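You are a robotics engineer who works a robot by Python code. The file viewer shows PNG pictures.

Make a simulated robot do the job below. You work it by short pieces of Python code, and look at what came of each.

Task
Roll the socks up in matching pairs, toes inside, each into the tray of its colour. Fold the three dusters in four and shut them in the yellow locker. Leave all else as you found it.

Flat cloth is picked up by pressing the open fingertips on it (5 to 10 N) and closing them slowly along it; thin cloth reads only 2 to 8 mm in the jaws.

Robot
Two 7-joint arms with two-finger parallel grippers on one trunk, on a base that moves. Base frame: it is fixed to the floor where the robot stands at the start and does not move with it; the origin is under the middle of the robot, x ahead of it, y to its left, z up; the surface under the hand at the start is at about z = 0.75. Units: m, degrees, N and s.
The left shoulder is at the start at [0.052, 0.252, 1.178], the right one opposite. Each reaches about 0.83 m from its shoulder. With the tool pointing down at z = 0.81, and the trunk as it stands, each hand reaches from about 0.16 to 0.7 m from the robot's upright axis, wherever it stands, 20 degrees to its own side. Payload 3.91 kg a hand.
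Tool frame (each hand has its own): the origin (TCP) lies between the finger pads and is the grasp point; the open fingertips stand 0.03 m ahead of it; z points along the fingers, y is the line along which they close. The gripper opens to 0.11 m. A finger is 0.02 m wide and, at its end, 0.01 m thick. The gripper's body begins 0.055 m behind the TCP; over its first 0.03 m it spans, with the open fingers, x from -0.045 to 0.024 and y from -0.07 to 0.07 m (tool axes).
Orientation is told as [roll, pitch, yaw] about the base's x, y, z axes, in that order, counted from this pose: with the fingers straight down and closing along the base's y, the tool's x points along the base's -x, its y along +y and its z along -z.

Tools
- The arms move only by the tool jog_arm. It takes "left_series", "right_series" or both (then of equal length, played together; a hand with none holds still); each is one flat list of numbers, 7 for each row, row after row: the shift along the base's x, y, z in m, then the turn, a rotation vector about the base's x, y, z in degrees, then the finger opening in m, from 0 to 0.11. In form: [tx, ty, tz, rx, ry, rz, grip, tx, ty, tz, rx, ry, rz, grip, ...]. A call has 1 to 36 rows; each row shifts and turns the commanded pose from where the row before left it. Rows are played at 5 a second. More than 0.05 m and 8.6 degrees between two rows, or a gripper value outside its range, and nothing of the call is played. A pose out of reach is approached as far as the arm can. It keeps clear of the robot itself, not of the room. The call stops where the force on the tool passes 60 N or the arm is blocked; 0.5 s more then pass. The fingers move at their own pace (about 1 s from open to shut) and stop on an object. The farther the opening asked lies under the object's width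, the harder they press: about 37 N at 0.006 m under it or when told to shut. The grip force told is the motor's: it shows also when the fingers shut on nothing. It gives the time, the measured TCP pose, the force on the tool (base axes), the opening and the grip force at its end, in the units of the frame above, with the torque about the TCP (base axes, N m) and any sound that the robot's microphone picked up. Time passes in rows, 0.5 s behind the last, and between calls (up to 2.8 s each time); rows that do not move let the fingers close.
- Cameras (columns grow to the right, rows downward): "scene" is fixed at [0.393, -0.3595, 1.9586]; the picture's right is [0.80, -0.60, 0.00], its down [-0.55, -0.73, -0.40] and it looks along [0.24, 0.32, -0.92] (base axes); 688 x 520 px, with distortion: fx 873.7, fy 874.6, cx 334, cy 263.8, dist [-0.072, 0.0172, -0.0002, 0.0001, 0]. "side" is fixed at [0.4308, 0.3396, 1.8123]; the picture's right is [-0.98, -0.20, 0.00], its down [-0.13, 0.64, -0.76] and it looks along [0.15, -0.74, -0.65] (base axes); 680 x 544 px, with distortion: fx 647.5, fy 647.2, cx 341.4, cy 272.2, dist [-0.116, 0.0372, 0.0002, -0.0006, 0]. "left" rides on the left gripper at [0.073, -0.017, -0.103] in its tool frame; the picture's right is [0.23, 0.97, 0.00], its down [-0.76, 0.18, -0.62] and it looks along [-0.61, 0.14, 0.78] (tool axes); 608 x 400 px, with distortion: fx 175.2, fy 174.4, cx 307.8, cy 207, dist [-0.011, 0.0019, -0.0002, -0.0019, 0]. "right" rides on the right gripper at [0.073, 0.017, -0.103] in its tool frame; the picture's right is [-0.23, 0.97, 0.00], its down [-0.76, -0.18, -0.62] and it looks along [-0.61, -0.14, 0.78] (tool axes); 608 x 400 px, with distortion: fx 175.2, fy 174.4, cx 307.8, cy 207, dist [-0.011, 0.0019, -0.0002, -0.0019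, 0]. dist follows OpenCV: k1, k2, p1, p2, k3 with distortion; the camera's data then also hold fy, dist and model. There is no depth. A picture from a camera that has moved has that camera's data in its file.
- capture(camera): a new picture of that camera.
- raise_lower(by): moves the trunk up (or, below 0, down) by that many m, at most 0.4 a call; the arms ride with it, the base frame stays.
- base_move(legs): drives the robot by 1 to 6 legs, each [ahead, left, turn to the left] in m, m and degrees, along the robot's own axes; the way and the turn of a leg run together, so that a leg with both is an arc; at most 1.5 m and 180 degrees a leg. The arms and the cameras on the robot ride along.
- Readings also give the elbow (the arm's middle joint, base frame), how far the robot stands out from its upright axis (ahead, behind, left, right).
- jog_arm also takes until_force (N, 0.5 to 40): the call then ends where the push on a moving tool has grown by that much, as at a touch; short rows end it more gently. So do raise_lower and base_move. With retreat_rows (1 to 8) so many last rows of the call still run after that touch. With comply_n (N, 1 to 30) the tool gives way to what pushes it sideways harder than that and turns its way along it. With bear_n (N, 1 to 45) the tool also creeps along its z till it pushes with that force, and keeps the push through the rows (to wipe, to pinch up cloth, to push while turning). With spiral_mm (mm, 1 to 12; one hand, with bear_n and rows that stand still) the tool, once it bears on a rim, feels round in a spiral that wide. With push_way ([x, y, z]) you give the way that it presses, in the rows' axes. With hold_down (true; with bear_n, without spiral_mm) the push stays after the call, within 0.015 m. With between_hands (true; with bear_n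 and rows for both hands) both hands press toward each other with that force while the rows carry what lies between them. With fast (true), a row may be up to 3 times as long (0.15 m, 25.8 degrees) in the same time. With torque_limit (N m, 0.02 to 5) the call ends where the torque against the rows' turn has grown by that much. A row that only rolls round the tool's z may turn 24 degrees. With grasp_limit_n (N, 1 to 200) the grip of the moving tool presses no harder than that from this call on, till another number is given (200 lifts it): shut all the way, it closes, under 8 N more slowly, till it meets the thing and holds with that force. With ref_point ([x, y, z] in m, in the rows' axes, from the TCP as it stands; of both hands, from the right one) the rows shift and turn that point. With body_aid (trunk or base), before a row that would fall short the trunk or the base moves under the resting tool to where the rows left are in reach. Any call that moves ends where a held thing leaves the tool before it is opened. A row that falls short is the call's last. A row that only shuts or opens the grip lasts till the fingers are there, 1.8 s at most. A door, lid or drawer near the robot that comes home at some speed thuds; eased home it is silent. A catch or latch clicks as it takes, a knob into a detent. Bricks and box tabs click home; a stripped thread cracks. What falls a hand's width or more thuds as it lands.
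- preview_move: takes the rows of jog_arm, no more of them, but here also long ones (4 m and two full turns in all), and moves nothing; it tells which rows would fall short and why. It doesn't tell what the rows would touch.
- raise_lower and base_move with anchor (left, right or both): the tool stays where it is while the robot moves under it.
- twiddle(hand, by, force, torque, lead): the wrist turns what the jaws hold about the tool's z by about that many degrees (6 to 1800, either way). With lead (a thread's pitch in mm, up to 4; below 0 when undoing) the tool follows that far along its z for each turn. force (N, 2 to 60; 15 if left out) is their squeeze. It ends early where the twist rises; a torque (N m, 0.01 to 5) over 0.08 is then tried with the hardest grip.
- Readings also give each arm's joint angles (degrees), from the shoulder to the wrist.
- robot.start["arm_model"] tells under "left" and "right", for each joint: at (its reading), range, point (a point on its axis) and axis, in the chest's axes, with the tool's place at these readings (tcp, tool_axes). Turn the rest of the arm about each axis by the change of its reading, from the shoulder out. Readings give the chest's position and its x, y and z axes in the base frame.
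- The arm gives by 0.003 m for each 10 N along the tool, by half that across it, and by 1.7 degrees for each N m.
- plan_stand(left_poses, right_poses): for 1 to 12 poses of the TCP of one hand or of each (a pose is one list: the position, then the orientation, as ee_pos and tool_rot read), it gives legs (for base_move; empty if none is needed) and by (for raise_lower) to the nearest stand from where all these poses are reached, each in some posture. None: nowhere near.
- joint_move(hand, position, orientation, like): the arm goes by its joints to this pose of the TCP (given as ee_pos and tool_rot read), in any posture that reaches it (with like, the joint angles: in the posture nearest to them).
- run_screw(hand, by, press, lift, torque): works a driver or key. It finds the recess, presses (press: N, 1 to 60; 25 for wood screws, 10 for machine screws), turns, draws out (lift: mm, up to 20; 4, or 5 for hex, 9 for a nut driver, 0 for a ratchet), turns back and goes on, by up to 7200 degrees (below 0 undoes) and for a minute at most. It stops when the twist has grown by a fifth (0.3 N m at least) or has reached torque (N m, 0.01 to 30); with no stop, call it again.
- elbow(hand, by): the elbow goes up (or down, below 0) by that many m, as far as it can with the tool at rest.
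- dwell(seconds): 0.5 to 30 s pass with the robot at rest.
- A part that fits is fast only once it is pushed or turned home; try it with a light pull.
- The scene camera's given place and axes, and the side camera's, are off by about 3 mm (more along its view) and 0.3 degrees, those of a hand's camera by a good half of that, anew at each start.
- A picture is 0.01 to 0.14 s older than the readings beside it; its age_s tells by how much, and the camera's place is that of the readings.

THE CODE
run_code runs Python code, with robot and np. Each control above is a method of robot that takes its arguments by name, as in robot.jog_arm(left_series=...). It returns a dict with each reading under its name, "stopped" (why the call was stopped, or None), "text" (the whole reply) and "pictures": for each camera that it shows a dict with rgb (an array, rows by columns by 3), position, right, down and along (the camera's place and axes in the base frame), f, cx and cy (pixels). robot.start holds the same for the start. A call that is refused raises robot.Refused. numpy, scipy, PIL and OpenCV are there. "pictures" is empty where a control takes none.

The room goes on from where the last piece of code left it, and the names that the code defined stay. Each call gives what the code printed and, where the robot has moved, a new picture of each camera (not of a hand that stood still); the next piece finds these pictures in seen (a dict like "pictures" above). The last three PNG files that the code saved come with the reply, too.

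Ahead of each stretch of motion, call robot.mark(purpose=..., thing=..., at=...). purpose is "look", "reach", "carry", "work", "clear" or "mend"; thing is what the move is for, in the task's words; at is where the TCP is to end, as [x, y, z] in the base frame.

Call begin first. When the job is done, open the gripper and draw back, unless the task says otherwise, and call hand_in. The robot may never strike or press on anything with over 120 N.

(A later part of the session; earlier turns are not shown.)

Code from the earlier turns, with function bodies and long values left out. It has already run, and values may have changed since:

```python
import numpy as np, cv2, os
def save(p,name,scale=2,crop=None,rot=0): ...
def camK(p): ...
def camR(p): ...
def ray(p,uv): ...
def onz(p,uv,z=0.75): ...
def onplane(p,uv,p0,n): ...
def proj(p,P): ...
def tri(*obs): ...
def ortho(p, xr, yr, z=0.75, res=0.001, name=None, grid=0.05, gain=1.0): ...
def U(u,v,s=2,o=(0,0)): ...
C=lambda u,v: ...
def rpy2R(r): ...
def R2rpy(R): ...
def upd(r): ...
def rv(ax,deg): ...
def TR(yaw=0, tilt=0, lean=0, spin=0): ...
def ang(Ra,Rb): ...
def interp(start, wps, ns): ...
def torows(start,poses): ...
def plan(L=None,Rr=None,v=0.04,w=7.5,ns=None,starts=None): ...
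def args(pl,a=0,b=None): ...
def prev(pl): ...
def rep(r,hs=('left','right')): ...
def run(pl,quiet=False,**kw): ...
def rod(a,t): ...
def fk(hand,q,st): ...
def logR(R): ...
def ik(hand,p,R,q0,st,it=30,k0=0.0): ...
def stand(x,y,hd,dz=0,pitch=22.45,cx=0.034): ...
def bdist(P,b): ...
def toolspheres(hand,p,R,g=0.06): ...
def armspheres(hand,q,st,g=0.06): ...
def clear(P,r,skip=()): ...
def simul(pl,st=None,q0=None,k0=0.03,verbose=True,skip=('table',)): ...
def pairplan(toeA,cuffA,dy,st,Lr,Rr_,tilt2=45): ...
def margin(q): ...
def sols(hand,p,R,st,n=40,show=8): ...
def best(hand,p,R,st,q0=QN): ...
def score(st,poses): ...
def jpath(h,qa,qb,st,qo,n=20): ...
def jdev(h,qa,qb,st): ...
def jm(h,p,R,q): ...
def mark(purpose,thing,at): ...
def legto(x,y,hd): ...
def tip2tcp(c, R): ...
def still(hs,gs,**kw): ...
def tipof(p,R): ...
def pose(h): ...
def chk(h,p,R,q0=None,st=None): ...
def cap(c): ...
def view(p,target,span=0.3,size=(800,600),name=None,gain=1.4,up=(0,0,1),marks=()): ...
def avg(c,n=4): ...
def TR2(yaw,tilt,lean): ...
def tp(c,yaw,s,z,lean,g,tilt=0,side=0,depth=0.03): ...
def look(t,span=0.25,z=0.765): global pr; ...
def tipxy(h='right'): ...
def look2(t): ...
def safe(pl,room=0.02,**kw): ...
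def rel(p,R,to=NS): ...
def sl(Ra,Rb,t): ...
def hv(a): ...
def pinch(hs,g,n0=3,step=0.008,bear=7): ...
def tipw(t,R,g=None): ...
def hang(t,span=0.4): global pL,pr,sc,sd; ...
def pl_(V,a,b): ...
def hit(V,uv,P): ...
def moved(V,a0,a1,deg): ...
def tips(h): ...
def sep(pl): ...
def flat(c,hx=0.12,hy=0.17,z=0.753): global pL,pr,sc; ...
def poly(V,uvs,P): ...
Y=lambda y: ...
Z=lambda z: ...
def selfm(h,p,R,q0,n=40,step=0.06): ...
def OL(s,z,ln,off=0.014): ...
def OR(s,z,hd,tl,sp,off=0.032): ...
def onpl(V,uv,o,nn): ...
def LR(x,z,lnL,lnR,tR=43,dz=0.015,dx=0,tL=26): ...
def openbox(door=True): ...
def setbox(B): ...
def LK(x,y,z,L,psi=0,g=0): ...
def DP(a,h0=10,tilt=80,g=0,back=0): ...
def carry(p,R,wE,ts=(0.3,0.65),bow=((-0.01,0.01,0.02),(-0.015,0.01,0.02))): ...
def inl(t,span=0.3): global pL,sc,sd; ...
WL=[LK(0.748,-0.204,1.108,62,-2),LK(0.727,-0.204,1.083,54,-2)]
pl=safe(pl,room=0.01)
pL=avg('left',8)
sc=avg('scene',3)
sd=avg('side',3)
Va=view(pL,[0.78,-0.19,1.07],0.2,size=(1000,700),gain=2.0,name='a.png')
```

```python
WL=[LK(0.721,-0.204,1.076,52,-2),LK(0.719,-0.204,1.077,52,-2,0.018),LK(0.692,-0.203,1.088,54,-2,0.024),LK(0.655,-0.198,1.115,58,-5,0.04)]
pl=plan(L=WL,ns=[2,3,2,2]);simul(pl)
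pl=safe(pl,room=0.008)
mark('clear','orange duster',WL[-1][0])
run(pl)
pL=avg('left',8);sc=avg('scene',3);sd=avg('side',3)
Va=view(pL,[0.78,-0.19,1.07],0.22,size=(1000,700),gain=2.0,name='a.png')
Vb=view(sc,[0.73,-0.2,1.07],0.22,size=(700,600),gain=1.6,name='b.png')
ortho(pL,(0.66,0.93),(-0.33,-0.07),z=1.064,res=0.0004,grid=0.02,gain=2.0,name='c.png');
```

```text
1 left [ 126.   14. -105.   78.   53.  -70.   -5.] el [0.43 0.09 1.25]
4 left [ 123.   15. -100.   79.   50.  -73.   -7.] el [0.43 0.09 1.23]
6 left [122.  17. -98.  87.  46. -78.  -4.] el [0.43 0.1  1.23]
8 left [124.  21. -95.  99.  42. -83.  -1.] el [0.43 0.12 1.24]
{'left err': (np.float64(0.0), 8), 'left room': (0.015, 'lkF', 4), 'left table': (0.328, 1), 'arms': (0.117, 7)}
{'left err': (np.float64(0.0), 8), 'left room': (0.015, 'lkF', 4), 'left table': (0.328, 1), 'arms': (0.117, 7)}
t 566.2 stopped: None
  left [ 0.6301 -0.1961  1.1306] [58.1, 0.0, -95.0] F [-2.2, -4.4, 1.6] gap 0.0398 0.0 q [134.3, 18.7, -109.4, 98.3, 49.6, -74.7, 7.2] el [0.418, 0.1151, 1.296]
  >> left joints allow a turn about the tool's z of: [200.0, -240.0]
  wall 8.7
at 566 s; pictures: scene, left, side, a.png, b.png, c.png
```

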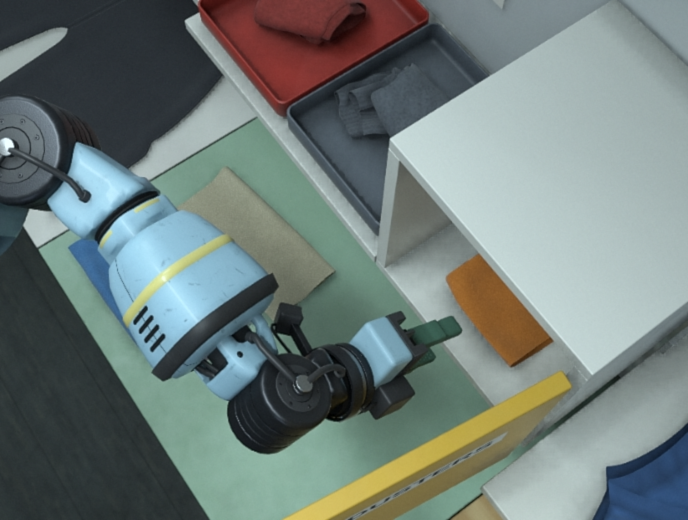

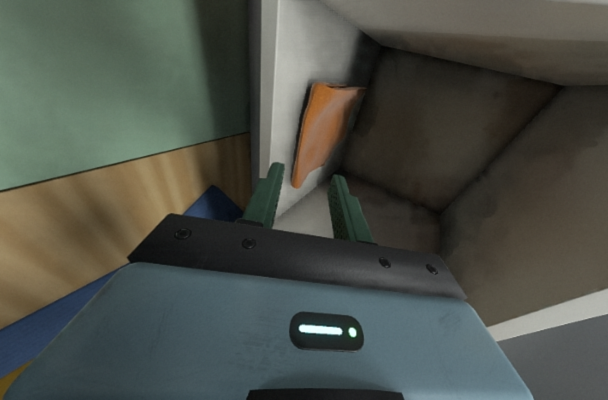

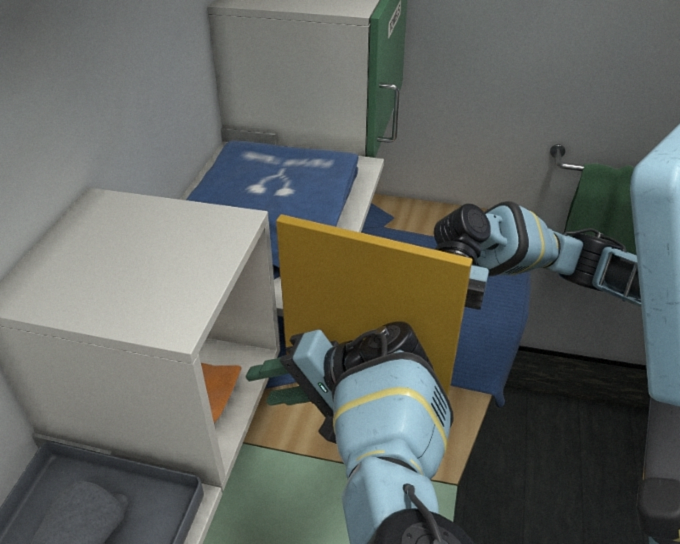

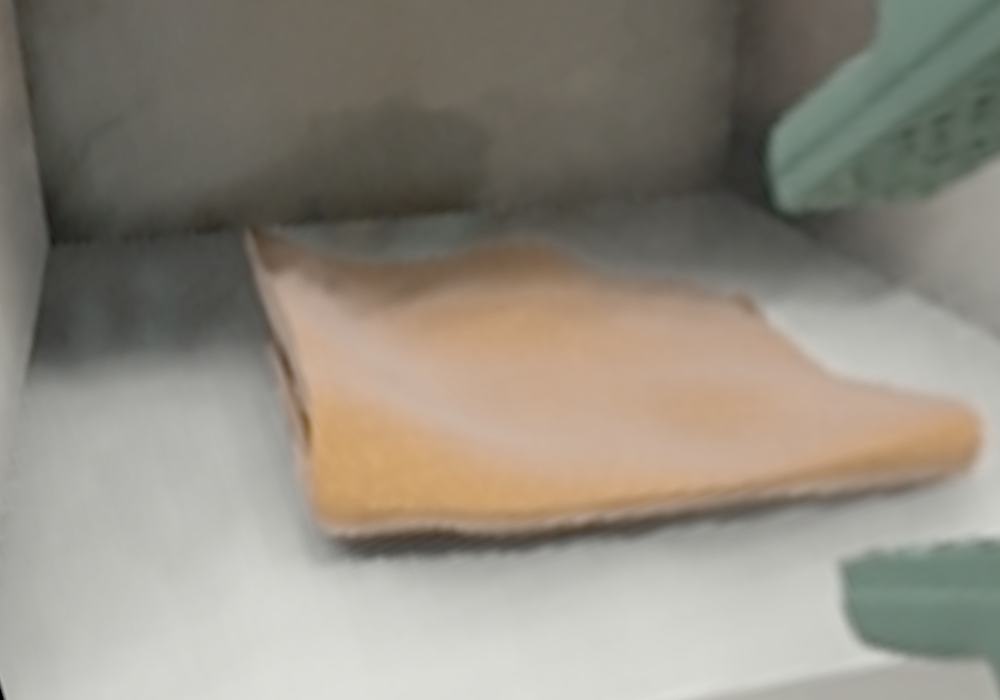

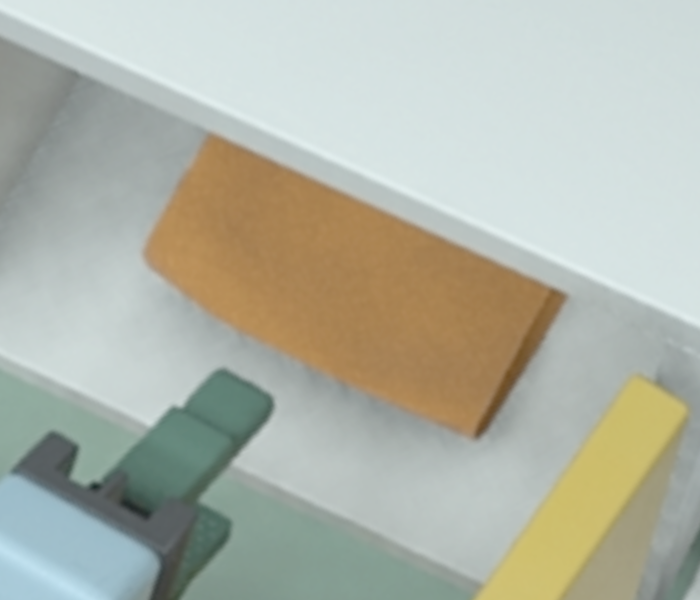

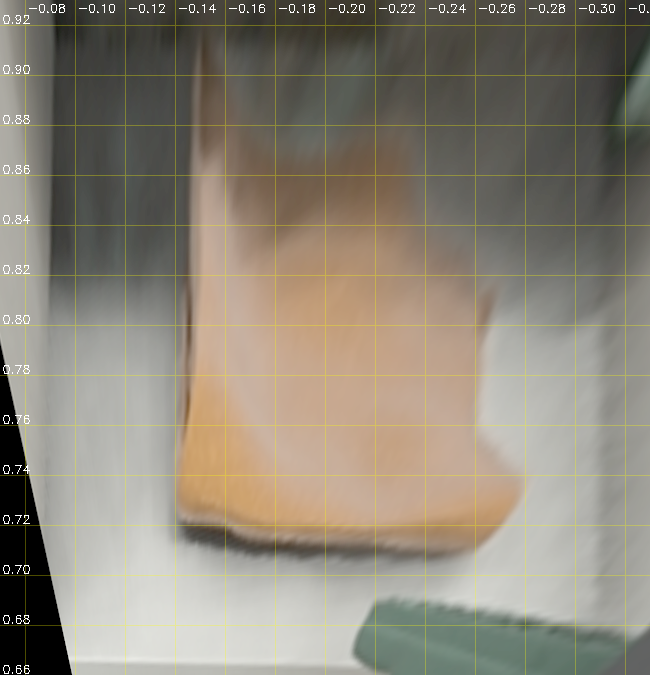

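```python
cBe=np.array([0.629,0.164]);Rp=TR(6.5,6)
p,R=pose('left')
WL=[tipw([0.60,-0.13,1.06],sl(R,Rp,0.25),0.058),tipw([0.565,0.03,0.92],sl(R,Rp,0.65),0.058),tipw([0.60,0.15,0.805],sl(R,Rp,0.95),0.058),tipw([cBe[0],cBe[1],0.762],Rp,0.058)]
pl=plan(L=WL,w=8.3,v=0.042);print(pl['ns']);simul(pl)
r=robot.preview_move(**args(pl,0,36));print(r['text'][:300])
```

```text
[4, 6, 5, 2]
3 left [ 126.   26. -101.  109.   54.  -92.   29.] el [0.43 0.15 1.25]
9 left [107.  50. -96. 115.  58. -88.  54.] el [0.38 0.28 1.16]
14 left [ 91.  59. -88.  91.  71. -71.  49.] el [0.34 0.33 1.11]
16 left [ 86.  53. -85.  75.  74. -67.  43.] el [0.35 0.3  1.09]
{'left err': (np.float64(0.0), 16), 'left room': (0.028, 'door1', 0), 'left table': (0.095, 16), 'arms': (0.117, 0)}
every row is in reach
at 566 s; pictures: scene, side
```

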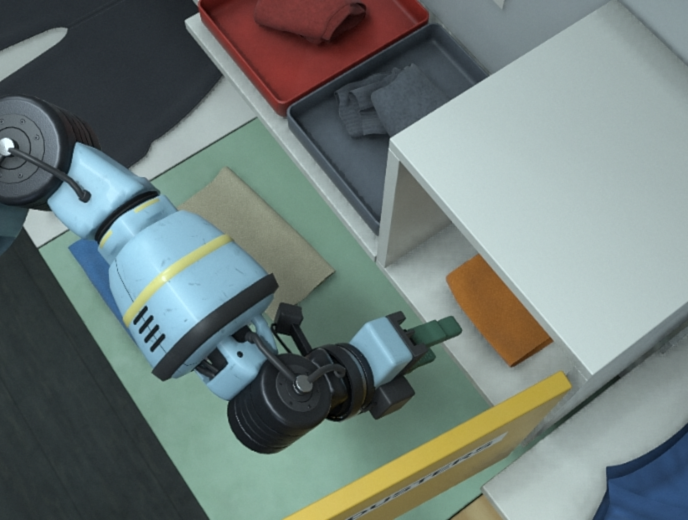

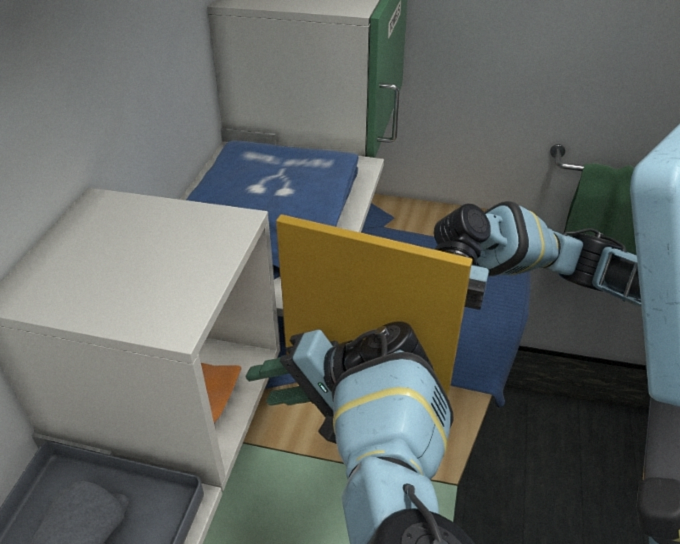

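```python
g=0.066;cBe=np.array([0.632,0.1645])
WL=[tipw([0.60,-0.13,1.06],sl(R,Rp,0.25),g),tipw([0.565,0.03,0.92],sl(R,Rp,0.65),g),tipw([0.60,0.15,0.805],sl(R,Rp,0.95),g),tipw([cBe[0],cBe[1],0.762],Rp,g)]
pl=safe(plan(L=WL,ns=[4,6,5,3]),room=0.022)
mark('reach','beige duster, middle',WL[-1][0])
run(pl)
pL=avg('left',4)
ortho(pL,(0.52,0.74),(0.0,0.34),z=0.755,res=0.0004,grid=0.02,gain=1.5,name='a.png');
```

```text
{'left err': (np.float64(0.0), 17), 'left room': (0.026, 'shelf', 17), 'left table': (0.095, 17), 'arms': (0.117, 0)}
t 570.2 stopped: None
  left [0.6291 0.1636 0.7916] [0.1, -6.1, 6.4] F [-0.1, -0.8, 1.4] gap 0.0658 0.0 q [99.3, 52.5, -105.3, 74.8, 83.9, -58.8, 44.4] el [0.3699, 0.2961, 1.1199]
  >> left joints allow a turn about the tool's z of: [210.0, -130.0]
  wall 5.8
at 570 s; pictures: scene, left, side, a.png
```

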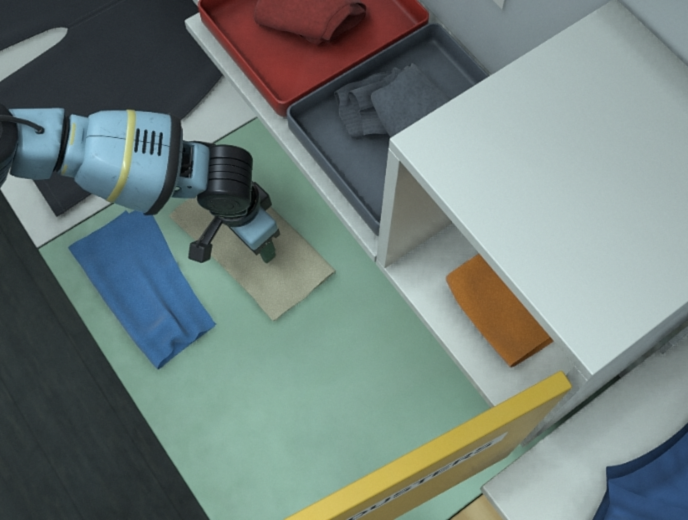

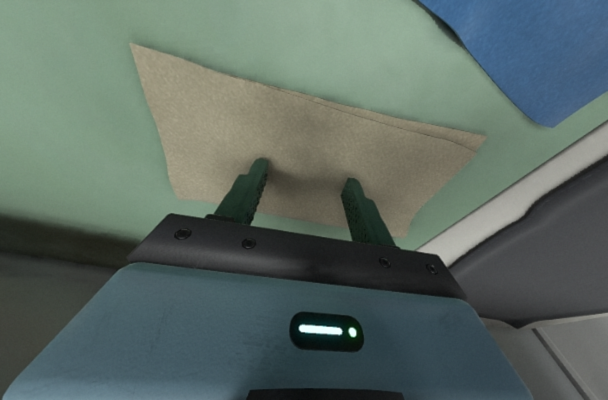

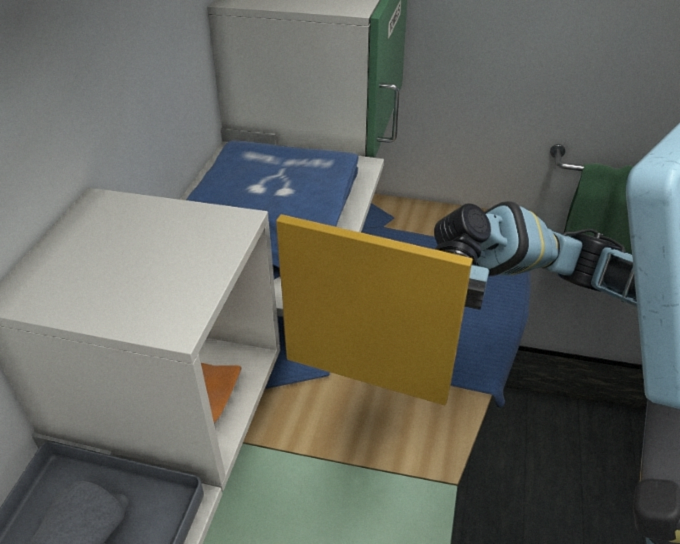

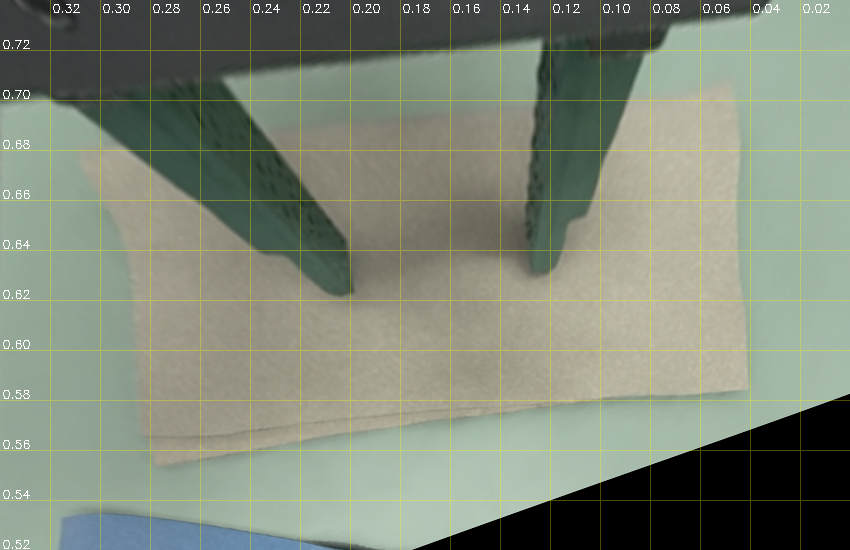

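```python
mark('work','beige duster, second fold',pose('left')[0])
pinch(('left',),0.066,n0=4,step=0.007)
pL=avg('left',4)
Va=view(pL,[0.63,0.165,0.76],0.3,size=(900,600),gain=1.6,name='a.png')
```

```text
t 574.3 stopped: None
  left [0.6294 0.1634 0.7834] [-0.1, -6.5, 6.5] F [-0.4, 0.1, 6.5] gap 0.0034 23.5 q [98.1, 52.1, -105.0, 73.9, 83.4, -57.6, 44.3] el [0.3702, 0.2942, 1.1151]
  >> left joints allow a turn about the tool's z of: [210.0, -130.0]
  wall 15.4
at 574 s; pictures: scene, left, side, a.png
```

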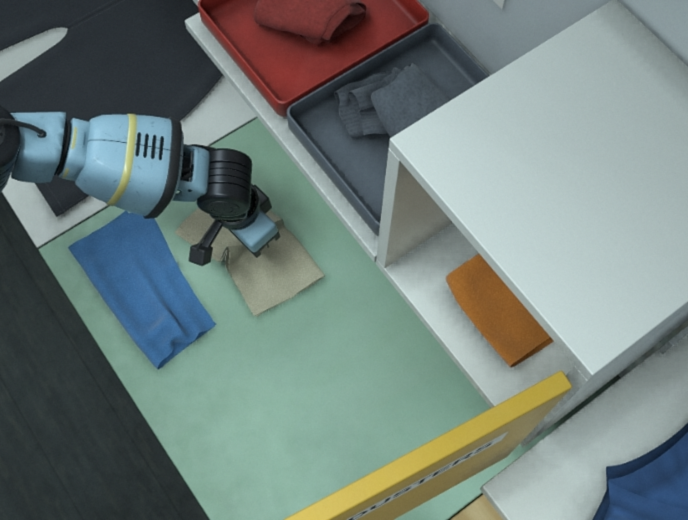

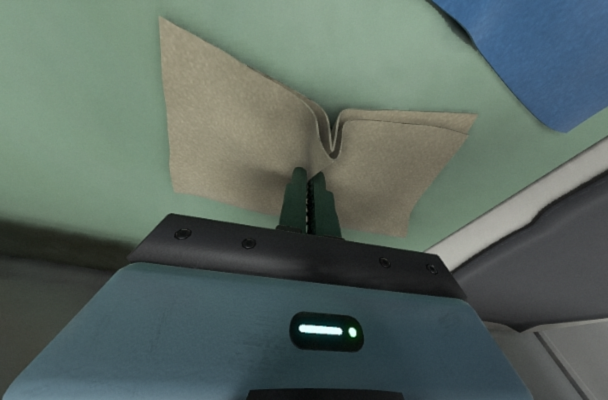

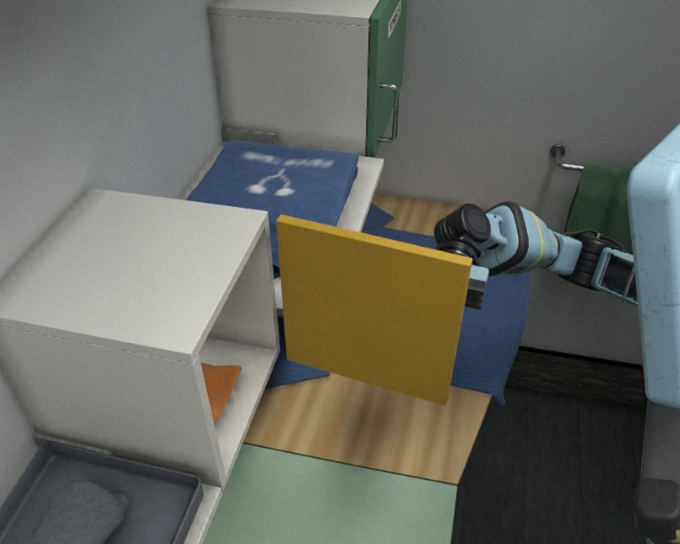

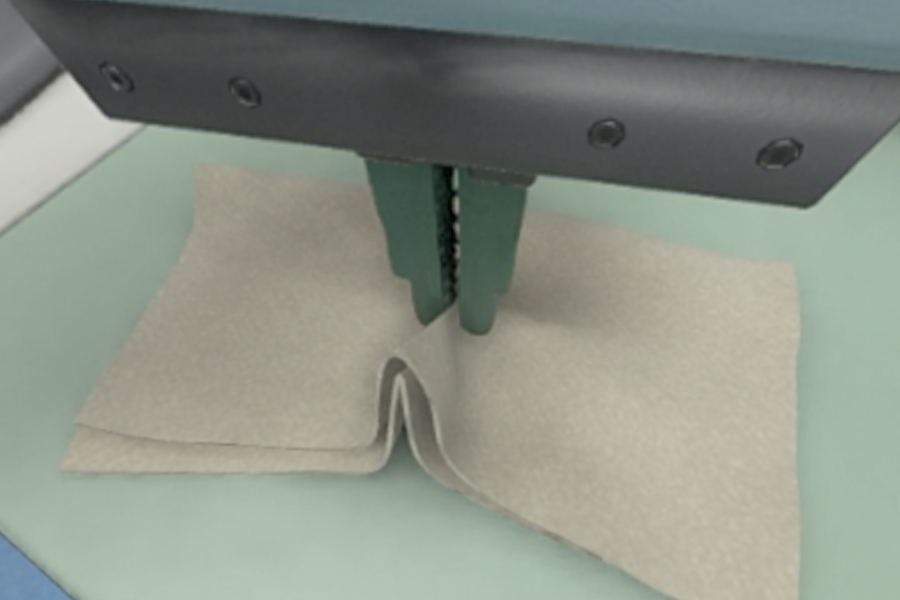

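```python
p,R=pose('left')
WL=[(p+[-0.004,0,0.012],R,0),(p+[-0.022,-0.002,0.05],R,0),(p+[-0.055,-0.006,0.135],R,0)]
pl=safe(plan(L=WL,ns=[2,3,4]),room=0.018)
run(pl)
pL=avg('left',4);sc=avg('scene',3)
t=tips('left')+[0,0,-0.05]
Va=view(pL,t,0.24,size=(800,700),gain=1.6,name='a.png')
Vb=view(sc,t,0.22,size=(600,600),gain=1.6,name='b.png')
```

```text
{'left err': (np.float64(0.0), 8), 'left room': (0.028, 'shelf', 2), 'left table': (0.09, 0), 'arms': (0.449, 8)}
t 576.6 stopped: None
  left [0.5733 0.1579 0.9162] [-0.2, -6.3, 6.6] F [-0.1, -0.4, 0.9] gap 0.0034 24.0 q [111.0, 66.1, -101.3, 100.1, 82.2, -74.0, 54.1] el [0.3241, 0.3522, 1.17]
  >> left joints allow a turn about the tool's z of: [220.0, -120.0]
  wall 11.7
at 577 s; pictures: scene, left, side, a.png, b.png
```

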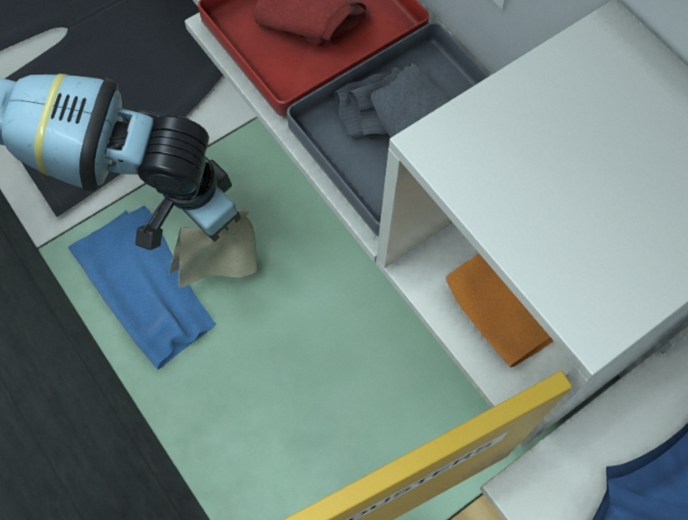

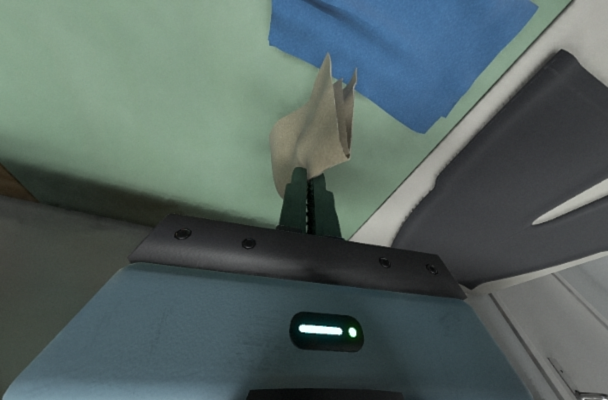

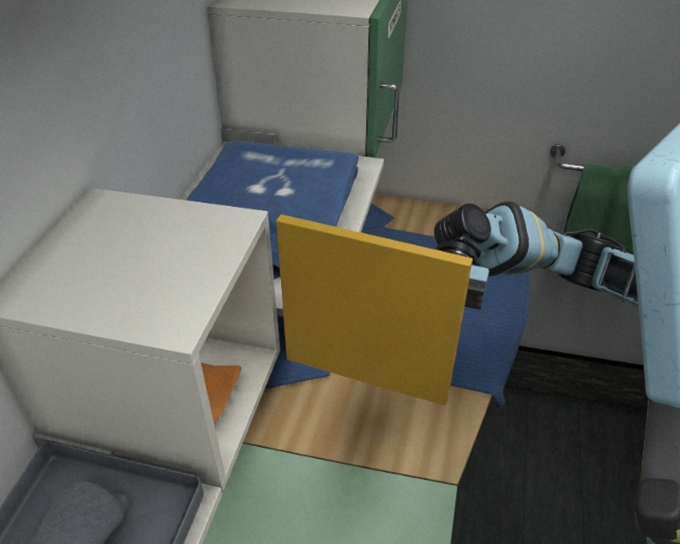

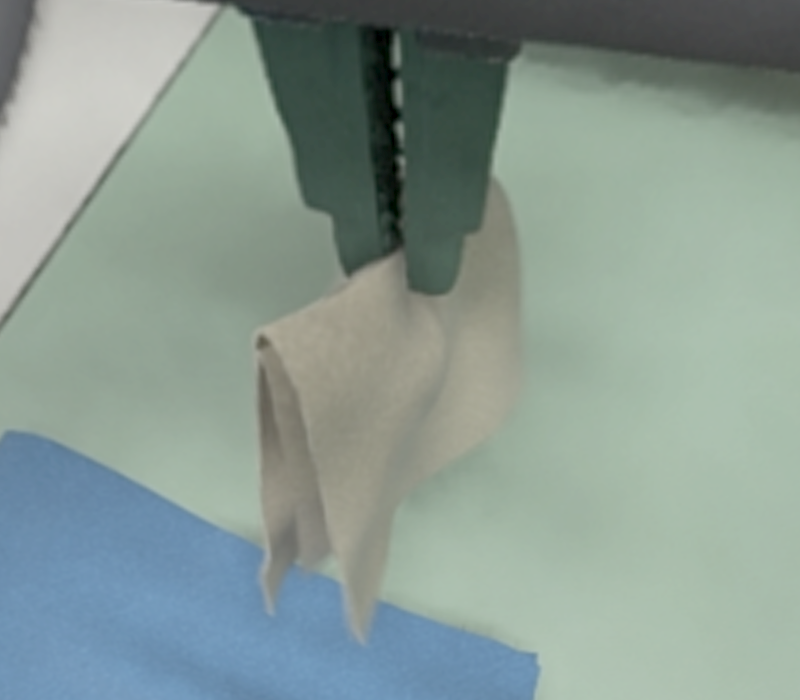

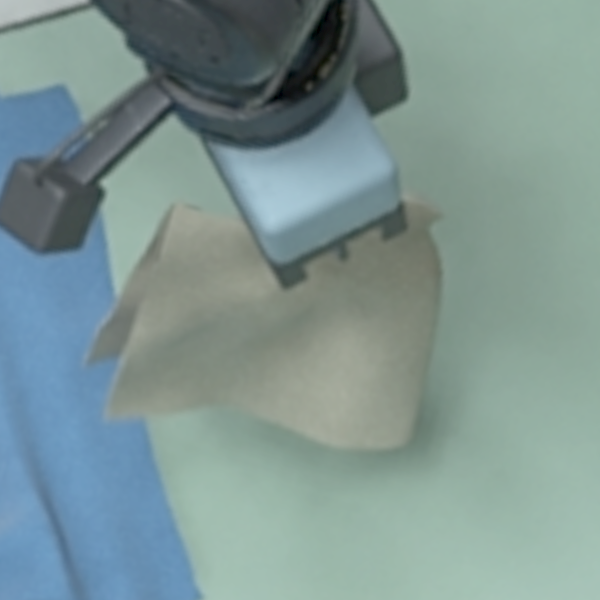

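```python
p,R=pose('left')
wE=LK(0.625,-0.188,1.205,86,-8)
WL=carry(p,R,wE,bow=((-0.04,0.0,0.01),(-0.04,0.01,0.02)))
pl=plan(L=WL,w=8,v=0.035);print(pl['ns']);simul(pl)
r=robot.preview_move(**args(pl,0,36));print(r['text'][:300]);assert 'every row' in r['text']
pl=safe(pl,room=0.025)
mark('carry','beige duster',LK(0.73,-0.204,1.095,52,-2)[0])
run(pl)
for i in range(10): cap('scene')
Va,Vb,Vc=inl([0.64,-0.19,1.15])
```

```text
[5, 6, 6]
4 left [117.  54. -96. 124.  60. -97.  62.] el [0.37 0.3  1.2 ]
10 left [ 131.   34. -103.  127.   45. -106.   46.] el [0.41 0.2  1.27]
16 left [ 135.   23. -107.  114.   20.  -88.   15.] el [0.42 0.14 1.29]
{'left err': (np.float64(0.0), 16), 'left room': (0.032, 'door0', 16), 'left table': (0.235, 0), 'arms': (0.12, 16)}
every row is in reach
{'left err': (np.float64(0.0), 16), 'left room': (0.032, 'door0', 16), 'left table': (0.235, 0), 'arms': (0.12, 16)}
t 582.4 stopped: None
  left [ 0.5964 -0.1842  1.2069] [86.2, 0.2, -97.8] F [-3.4, -5.4, 1.8] gap 0.0034 23.6 q [143.7, 20.0, -117.1, 113.8, 24.6, -84.7, 23.7] el [0.4, 0.128, 1.3339]
  >> left joints allow a turn about the tool's z of: [220.0, -240.0]
  wall 20.5
at 583 s; pictures: scene, left, side, a.png, b.png, c.png
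```

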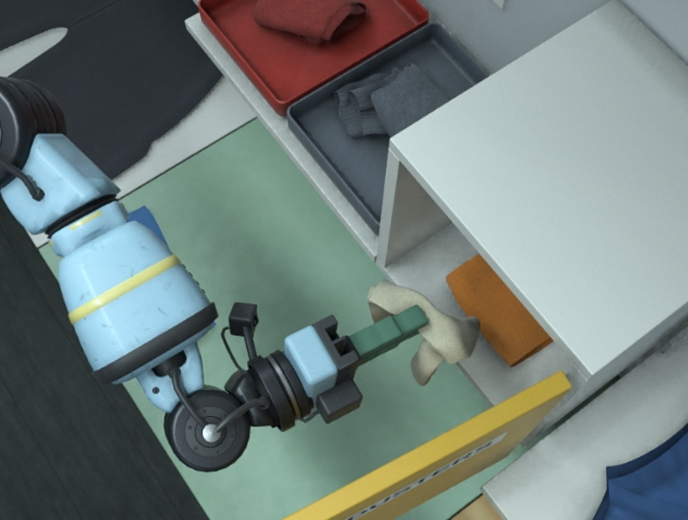

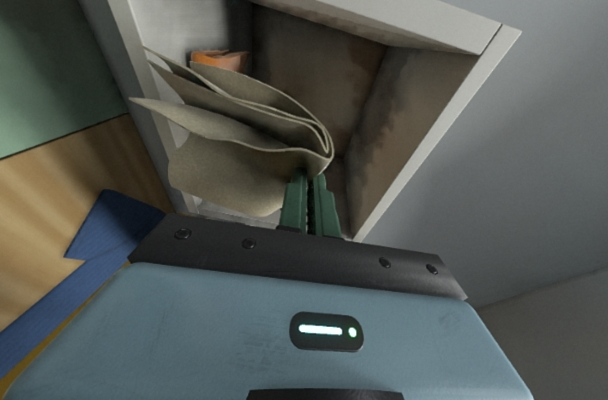

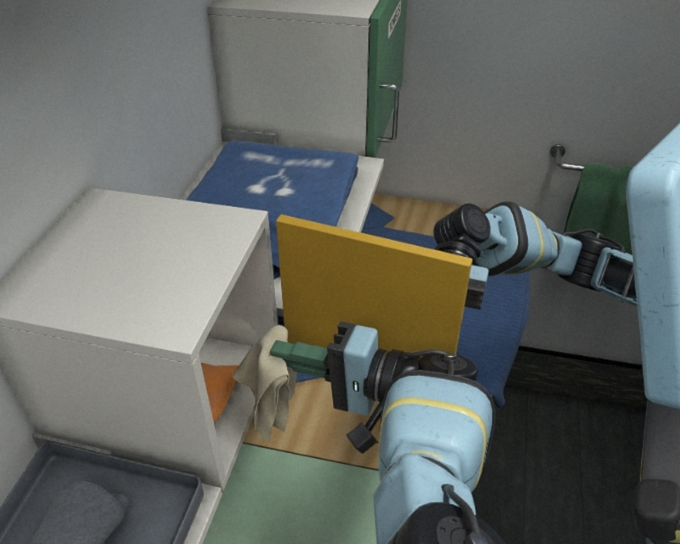

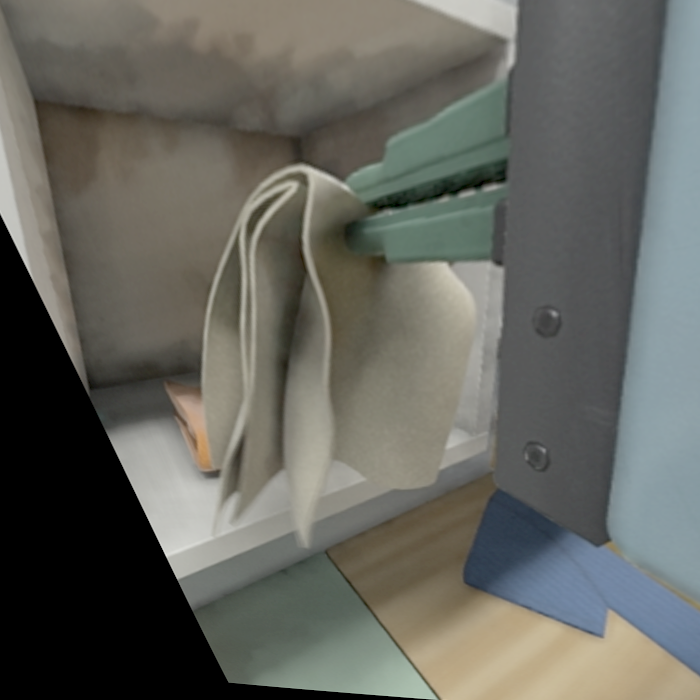

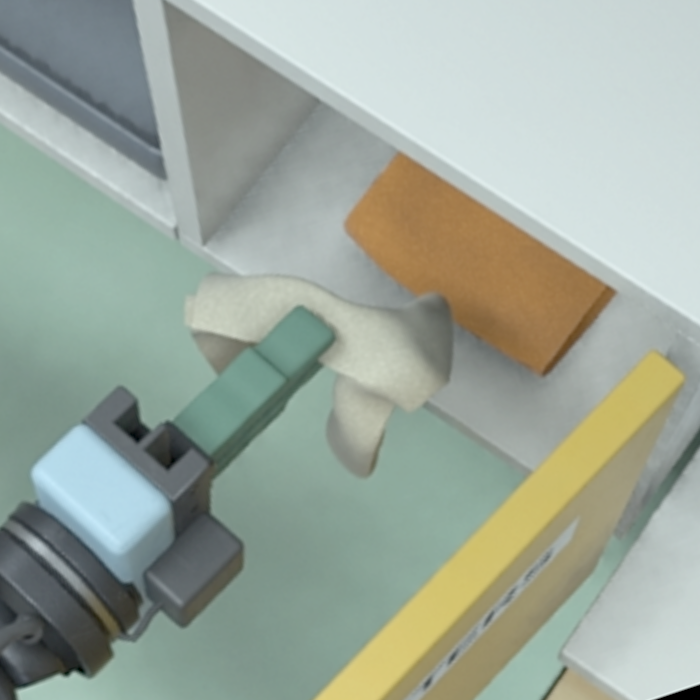

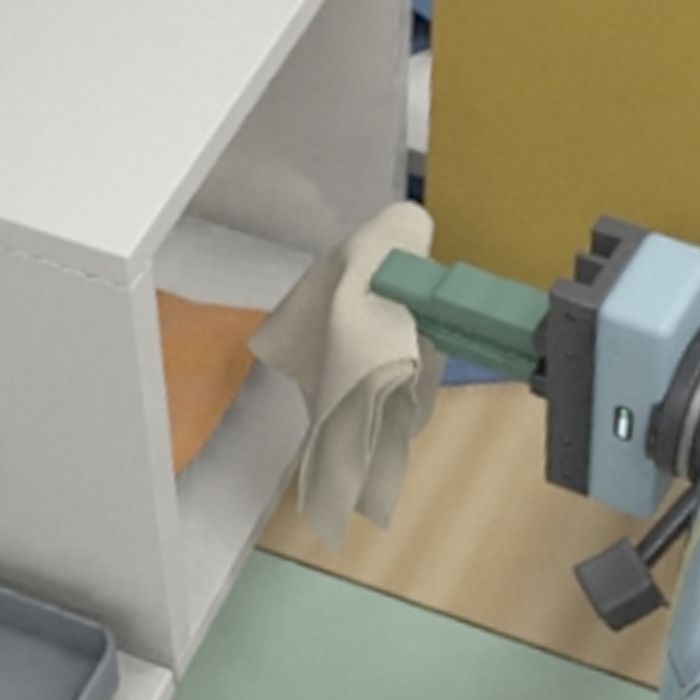

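```python
print('near L',tri((Va,(303,546)),(Vc,(388,528))))
print('far L',tri((Va,(217,535)),(Vc,(337,552))))
print('near R',tri((Va,(425,487)),(Vb,(365,472))))
print('far R',tri((Vb,(435,295)),(Vc,(252,347))))
print('fold L',tri((Va,(303,168)),(Vc,(415,360))),'fold R',tri((Vb,(410,408)),(Vc,(412,203))))
print('orange FL',tri((Va,(200,462)),(Vb,(347,227))),'orange FR',tri((Vb,(545,373)),(Vc,(268,313))))
print(onz(Va,(165,380),1.075),onz(Va,(165,380),1.085))
```

```text
near L (array([ 0.6051, -0.1467,  1.0952]), [0.0009, 0.0009])
far L (array([ 0.6193, -0.1226,  1.1013]), [0.0007, 0.0007])
near R (array([ 0.6152, -0.2152,  1.0866]), [0.0006, 0.0006])
far R (array([ 0.692 , -0.2002,  1.1193]), [0.0007, 0.0007])
fold L (array([ 0.5949, -0.1455,  1.2122]), [0.0006, 0.0006]) fold R (array([ 0.6237, -0.2338,  1.2007]), [0.0057, 0.0057])
orange FL (array([ 0.7131, -0.1384,  1.0765]), [0.0005, 0.0005]) orange FR (array([ 0.7066, -0.2558,  1.0764]), [0.0021, 0.0021])
[ 0.87027344 -0.14845101  1.075     ] [ 0.84011155 -0.14427127  1.085     ]
at 583 s; pictures: none, as the robot has not moved
```

```python
WL=[LK(0.66,-0.195,1.21,89,-7),LK(0.76,-0.207,1.211,90,-3.5),LK(0.846,-0.209,1.208,89,-2),LK(0.834,-0.209,1.189,84,-2),LK(0.803,-0.208,1.170,78,-2),LK(0.772,-0.208,1.147,71,-2)]
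pl=plan(L=WL,ns=[1,3,4,2,3,3])
pl=safe(pl,room=0.013)
run(pl)
pL=avg('left',8)
Va=view(pL,[0.80,-0.19,1.10],0.19,size=(1000,700),gain=2.2,name='a.png')
```

```text
{'left err': (np.float64(0.0), 15), 'left room': (0.015, 'lkC', 3), 'left table': (0.362, 15), 'arms': (0.119, 1)}
t 587.7 stopped: None
  left [ 0.7428 -0.2067  1.1567] [70.9, -0.1, -92.1] F [-2.6, -5.0, 1.6] gap 0.0034 23.8 q [133.1, 10.1, -116.9, 73.4, 41.1, -61.7, 6.8] el [0.4212, 0.066, 1.283]
  >> left joints allow a turn about the tool's z of: [190.0, -230.0]
  wall 26.5
at 588 s; pictures: scene, left, side, a.png
```

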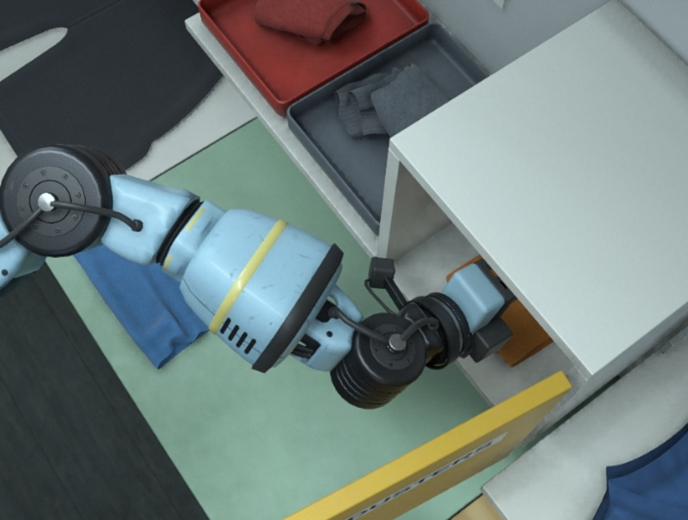

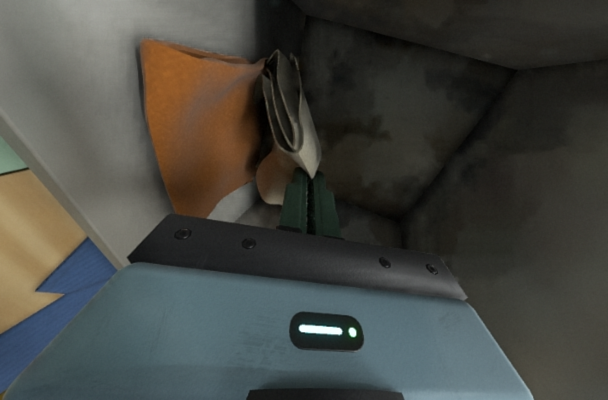

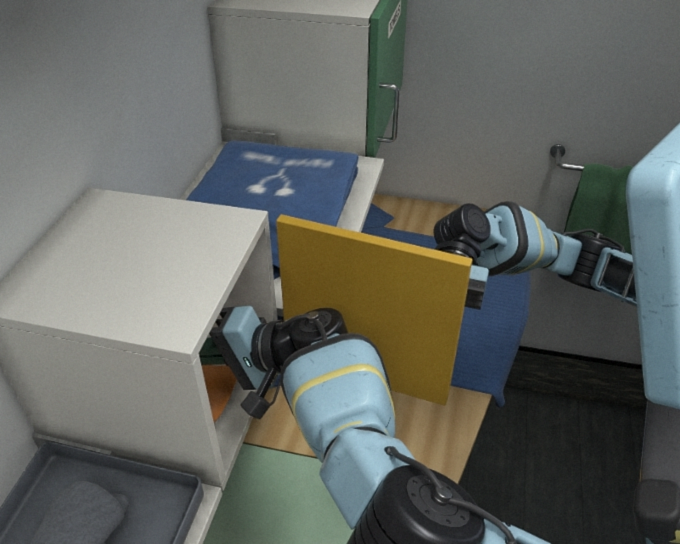

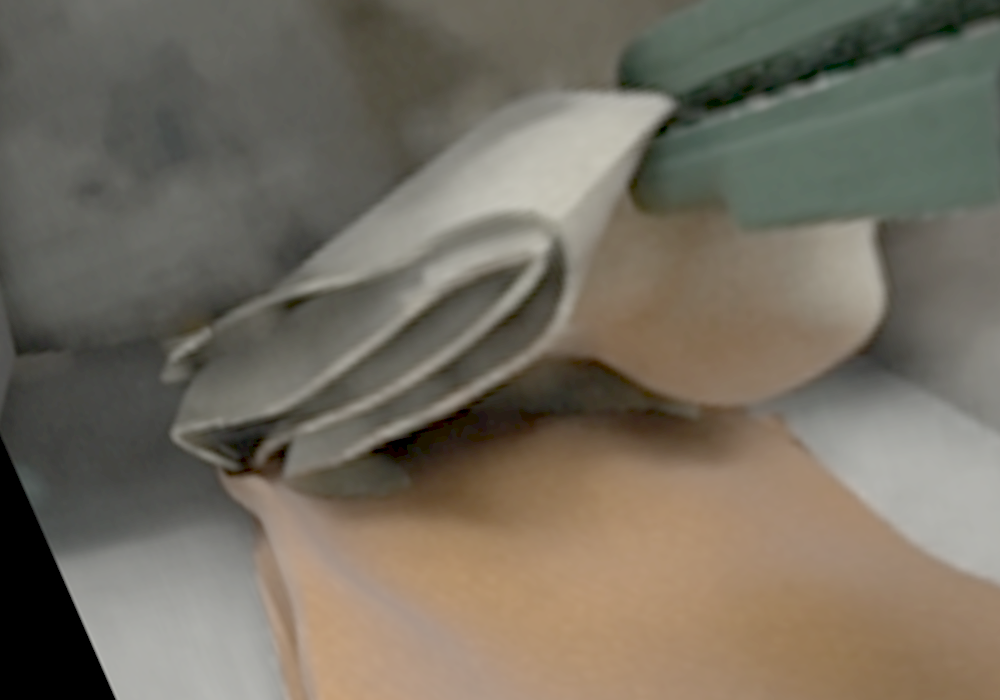

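```python
WL=[LK(0.743,-0.209,1.122,63,-2),LK(0.722,-0.209,1.101,56,-2)]
pl=plan(L=WL,ns=[3,3])
pl=safe(pl,room=0.01)
run(pl)
pL=avg('left',8);sc=avg('scene',3);sd=avg('side',3)
Va=view(pL,[0.78,-0.19,1.085],0.2,size=(1000,700),gain=2.0,name='a.png')
Vb=view(sc,[0.73,-0.2,1.08],0.22,size=(700,600),gain=1.6,name='b.png')
```

```text
{'left err': (np.float64(0.0), 5), 'left room': (0.019, 'door2', 5), 'left table': (0.345, 5), 'arms': (0.129, 4)}
t 589.3 stopped: None
  left [ 0.6964 -0.2077  1.1175] [56.1, 0.2, -92.2] F [-2.0, -4.3, 1.9] gap 0.0034 22.9 q [132.7, 12.3, -112.9, 79.6, 55.0, -66.4, 0.4] el [0.422, 0.0778, 1.282]
  >> left joints allow a turn about the tool's z of: [180.0, -230.0]
  wall 11.6
at 589 s; pictures: scene, left, side, a.png, b.png
```

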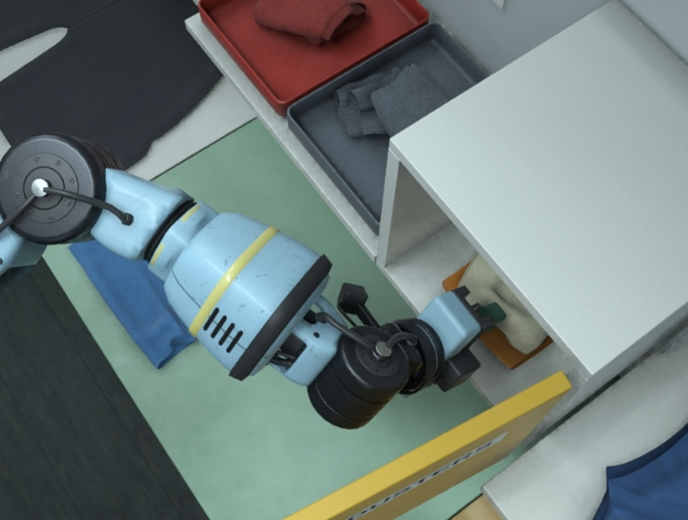

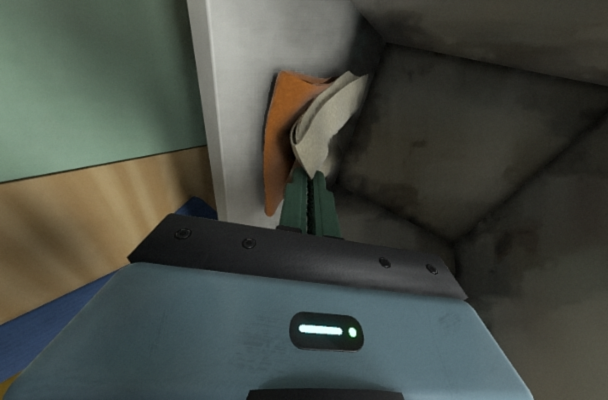

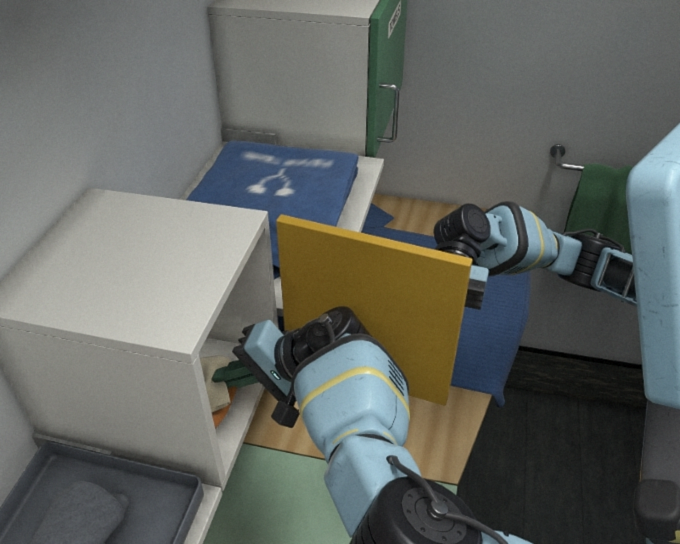

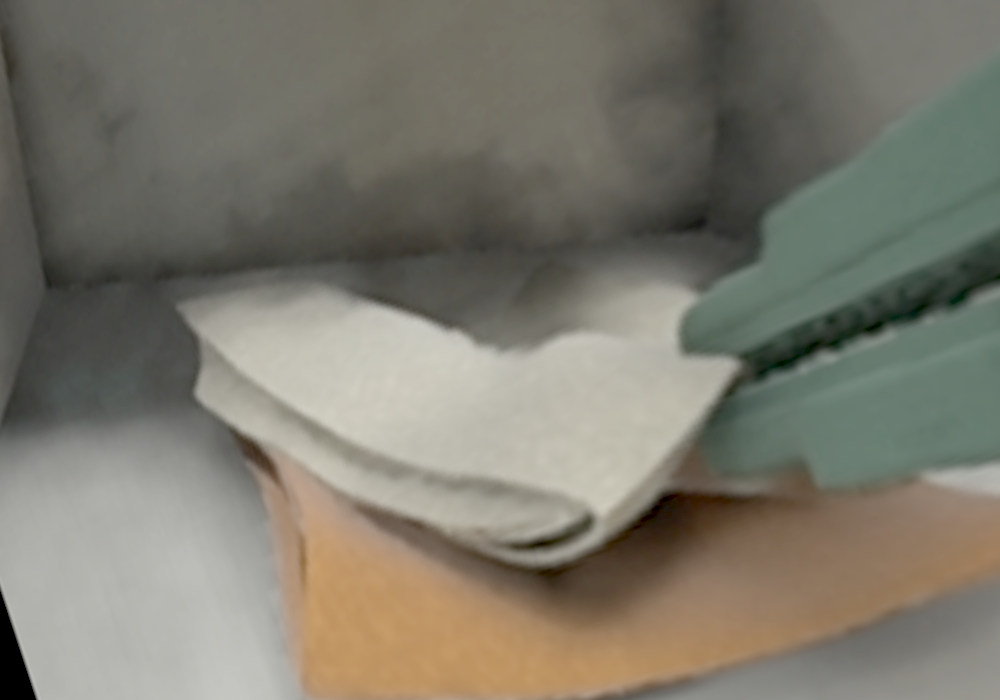

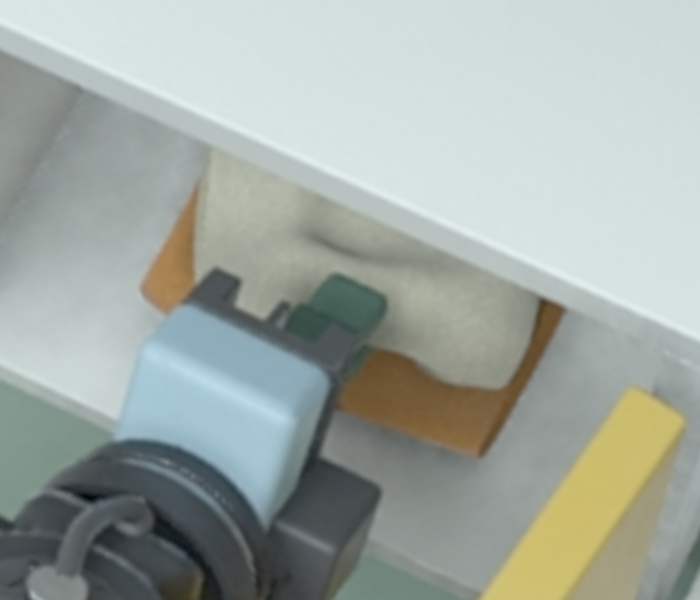

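```python
WL=[LK(0.716,-0.208,1.094,54,-2),LK(0.714,-0.208,1.096,54,-2,0.018),LK(0.688,-0.205,1.11,55,-3,0.024),LK(0.655,-0.196,1.14,58,-6,0.04)]
pl=plan(L=WL,ns=[2,3,2,2])
pl=safe(pl,room=0.01)
mark('clear','beige duster',WL[-1][0])
run(pl)
pL=avg('left',8);sc=avg('scene',3);sd=avg('side',3)
Va=view(pL,[0.78,-0.19,1.08],0.22,size=(1000,700),gain=2.0,name='a.png')
Vb=view(sc,[0.73,-0.2,1.08],0.22,size=(700,600),gain=1.6,name='b.png')
ortho(pL,(0.66,0.93),(-0.33,-0.07),z=1.082,res=0.0004,grid=0.02,gain=2.0,name='c.png');
```

```text
{'left err': (np.float64(0.0), 8), 'left room': (0.017, 'door2', 5), 'left table': (0.342, 0), 'arms': (0.124, 6)}
t 591.8 stopped: None
  left [ 0.6299 -0.193   1.1564] [58.0, -0.1, -95.7] F [-2.3, -4.6, 1.5] gap 0.0403 0.0 q [140.6, 18.8, -111.6, 98.3, 54.8, -71.9, 6.0] el [0.407, 0.1189, 1.32]
  >> left joints allow a turn about the tool's z of: [190.0, -240.0]
  wall 14.2
at 592 s; pictures: scene, left, side, a.png, b.png, c.png
```

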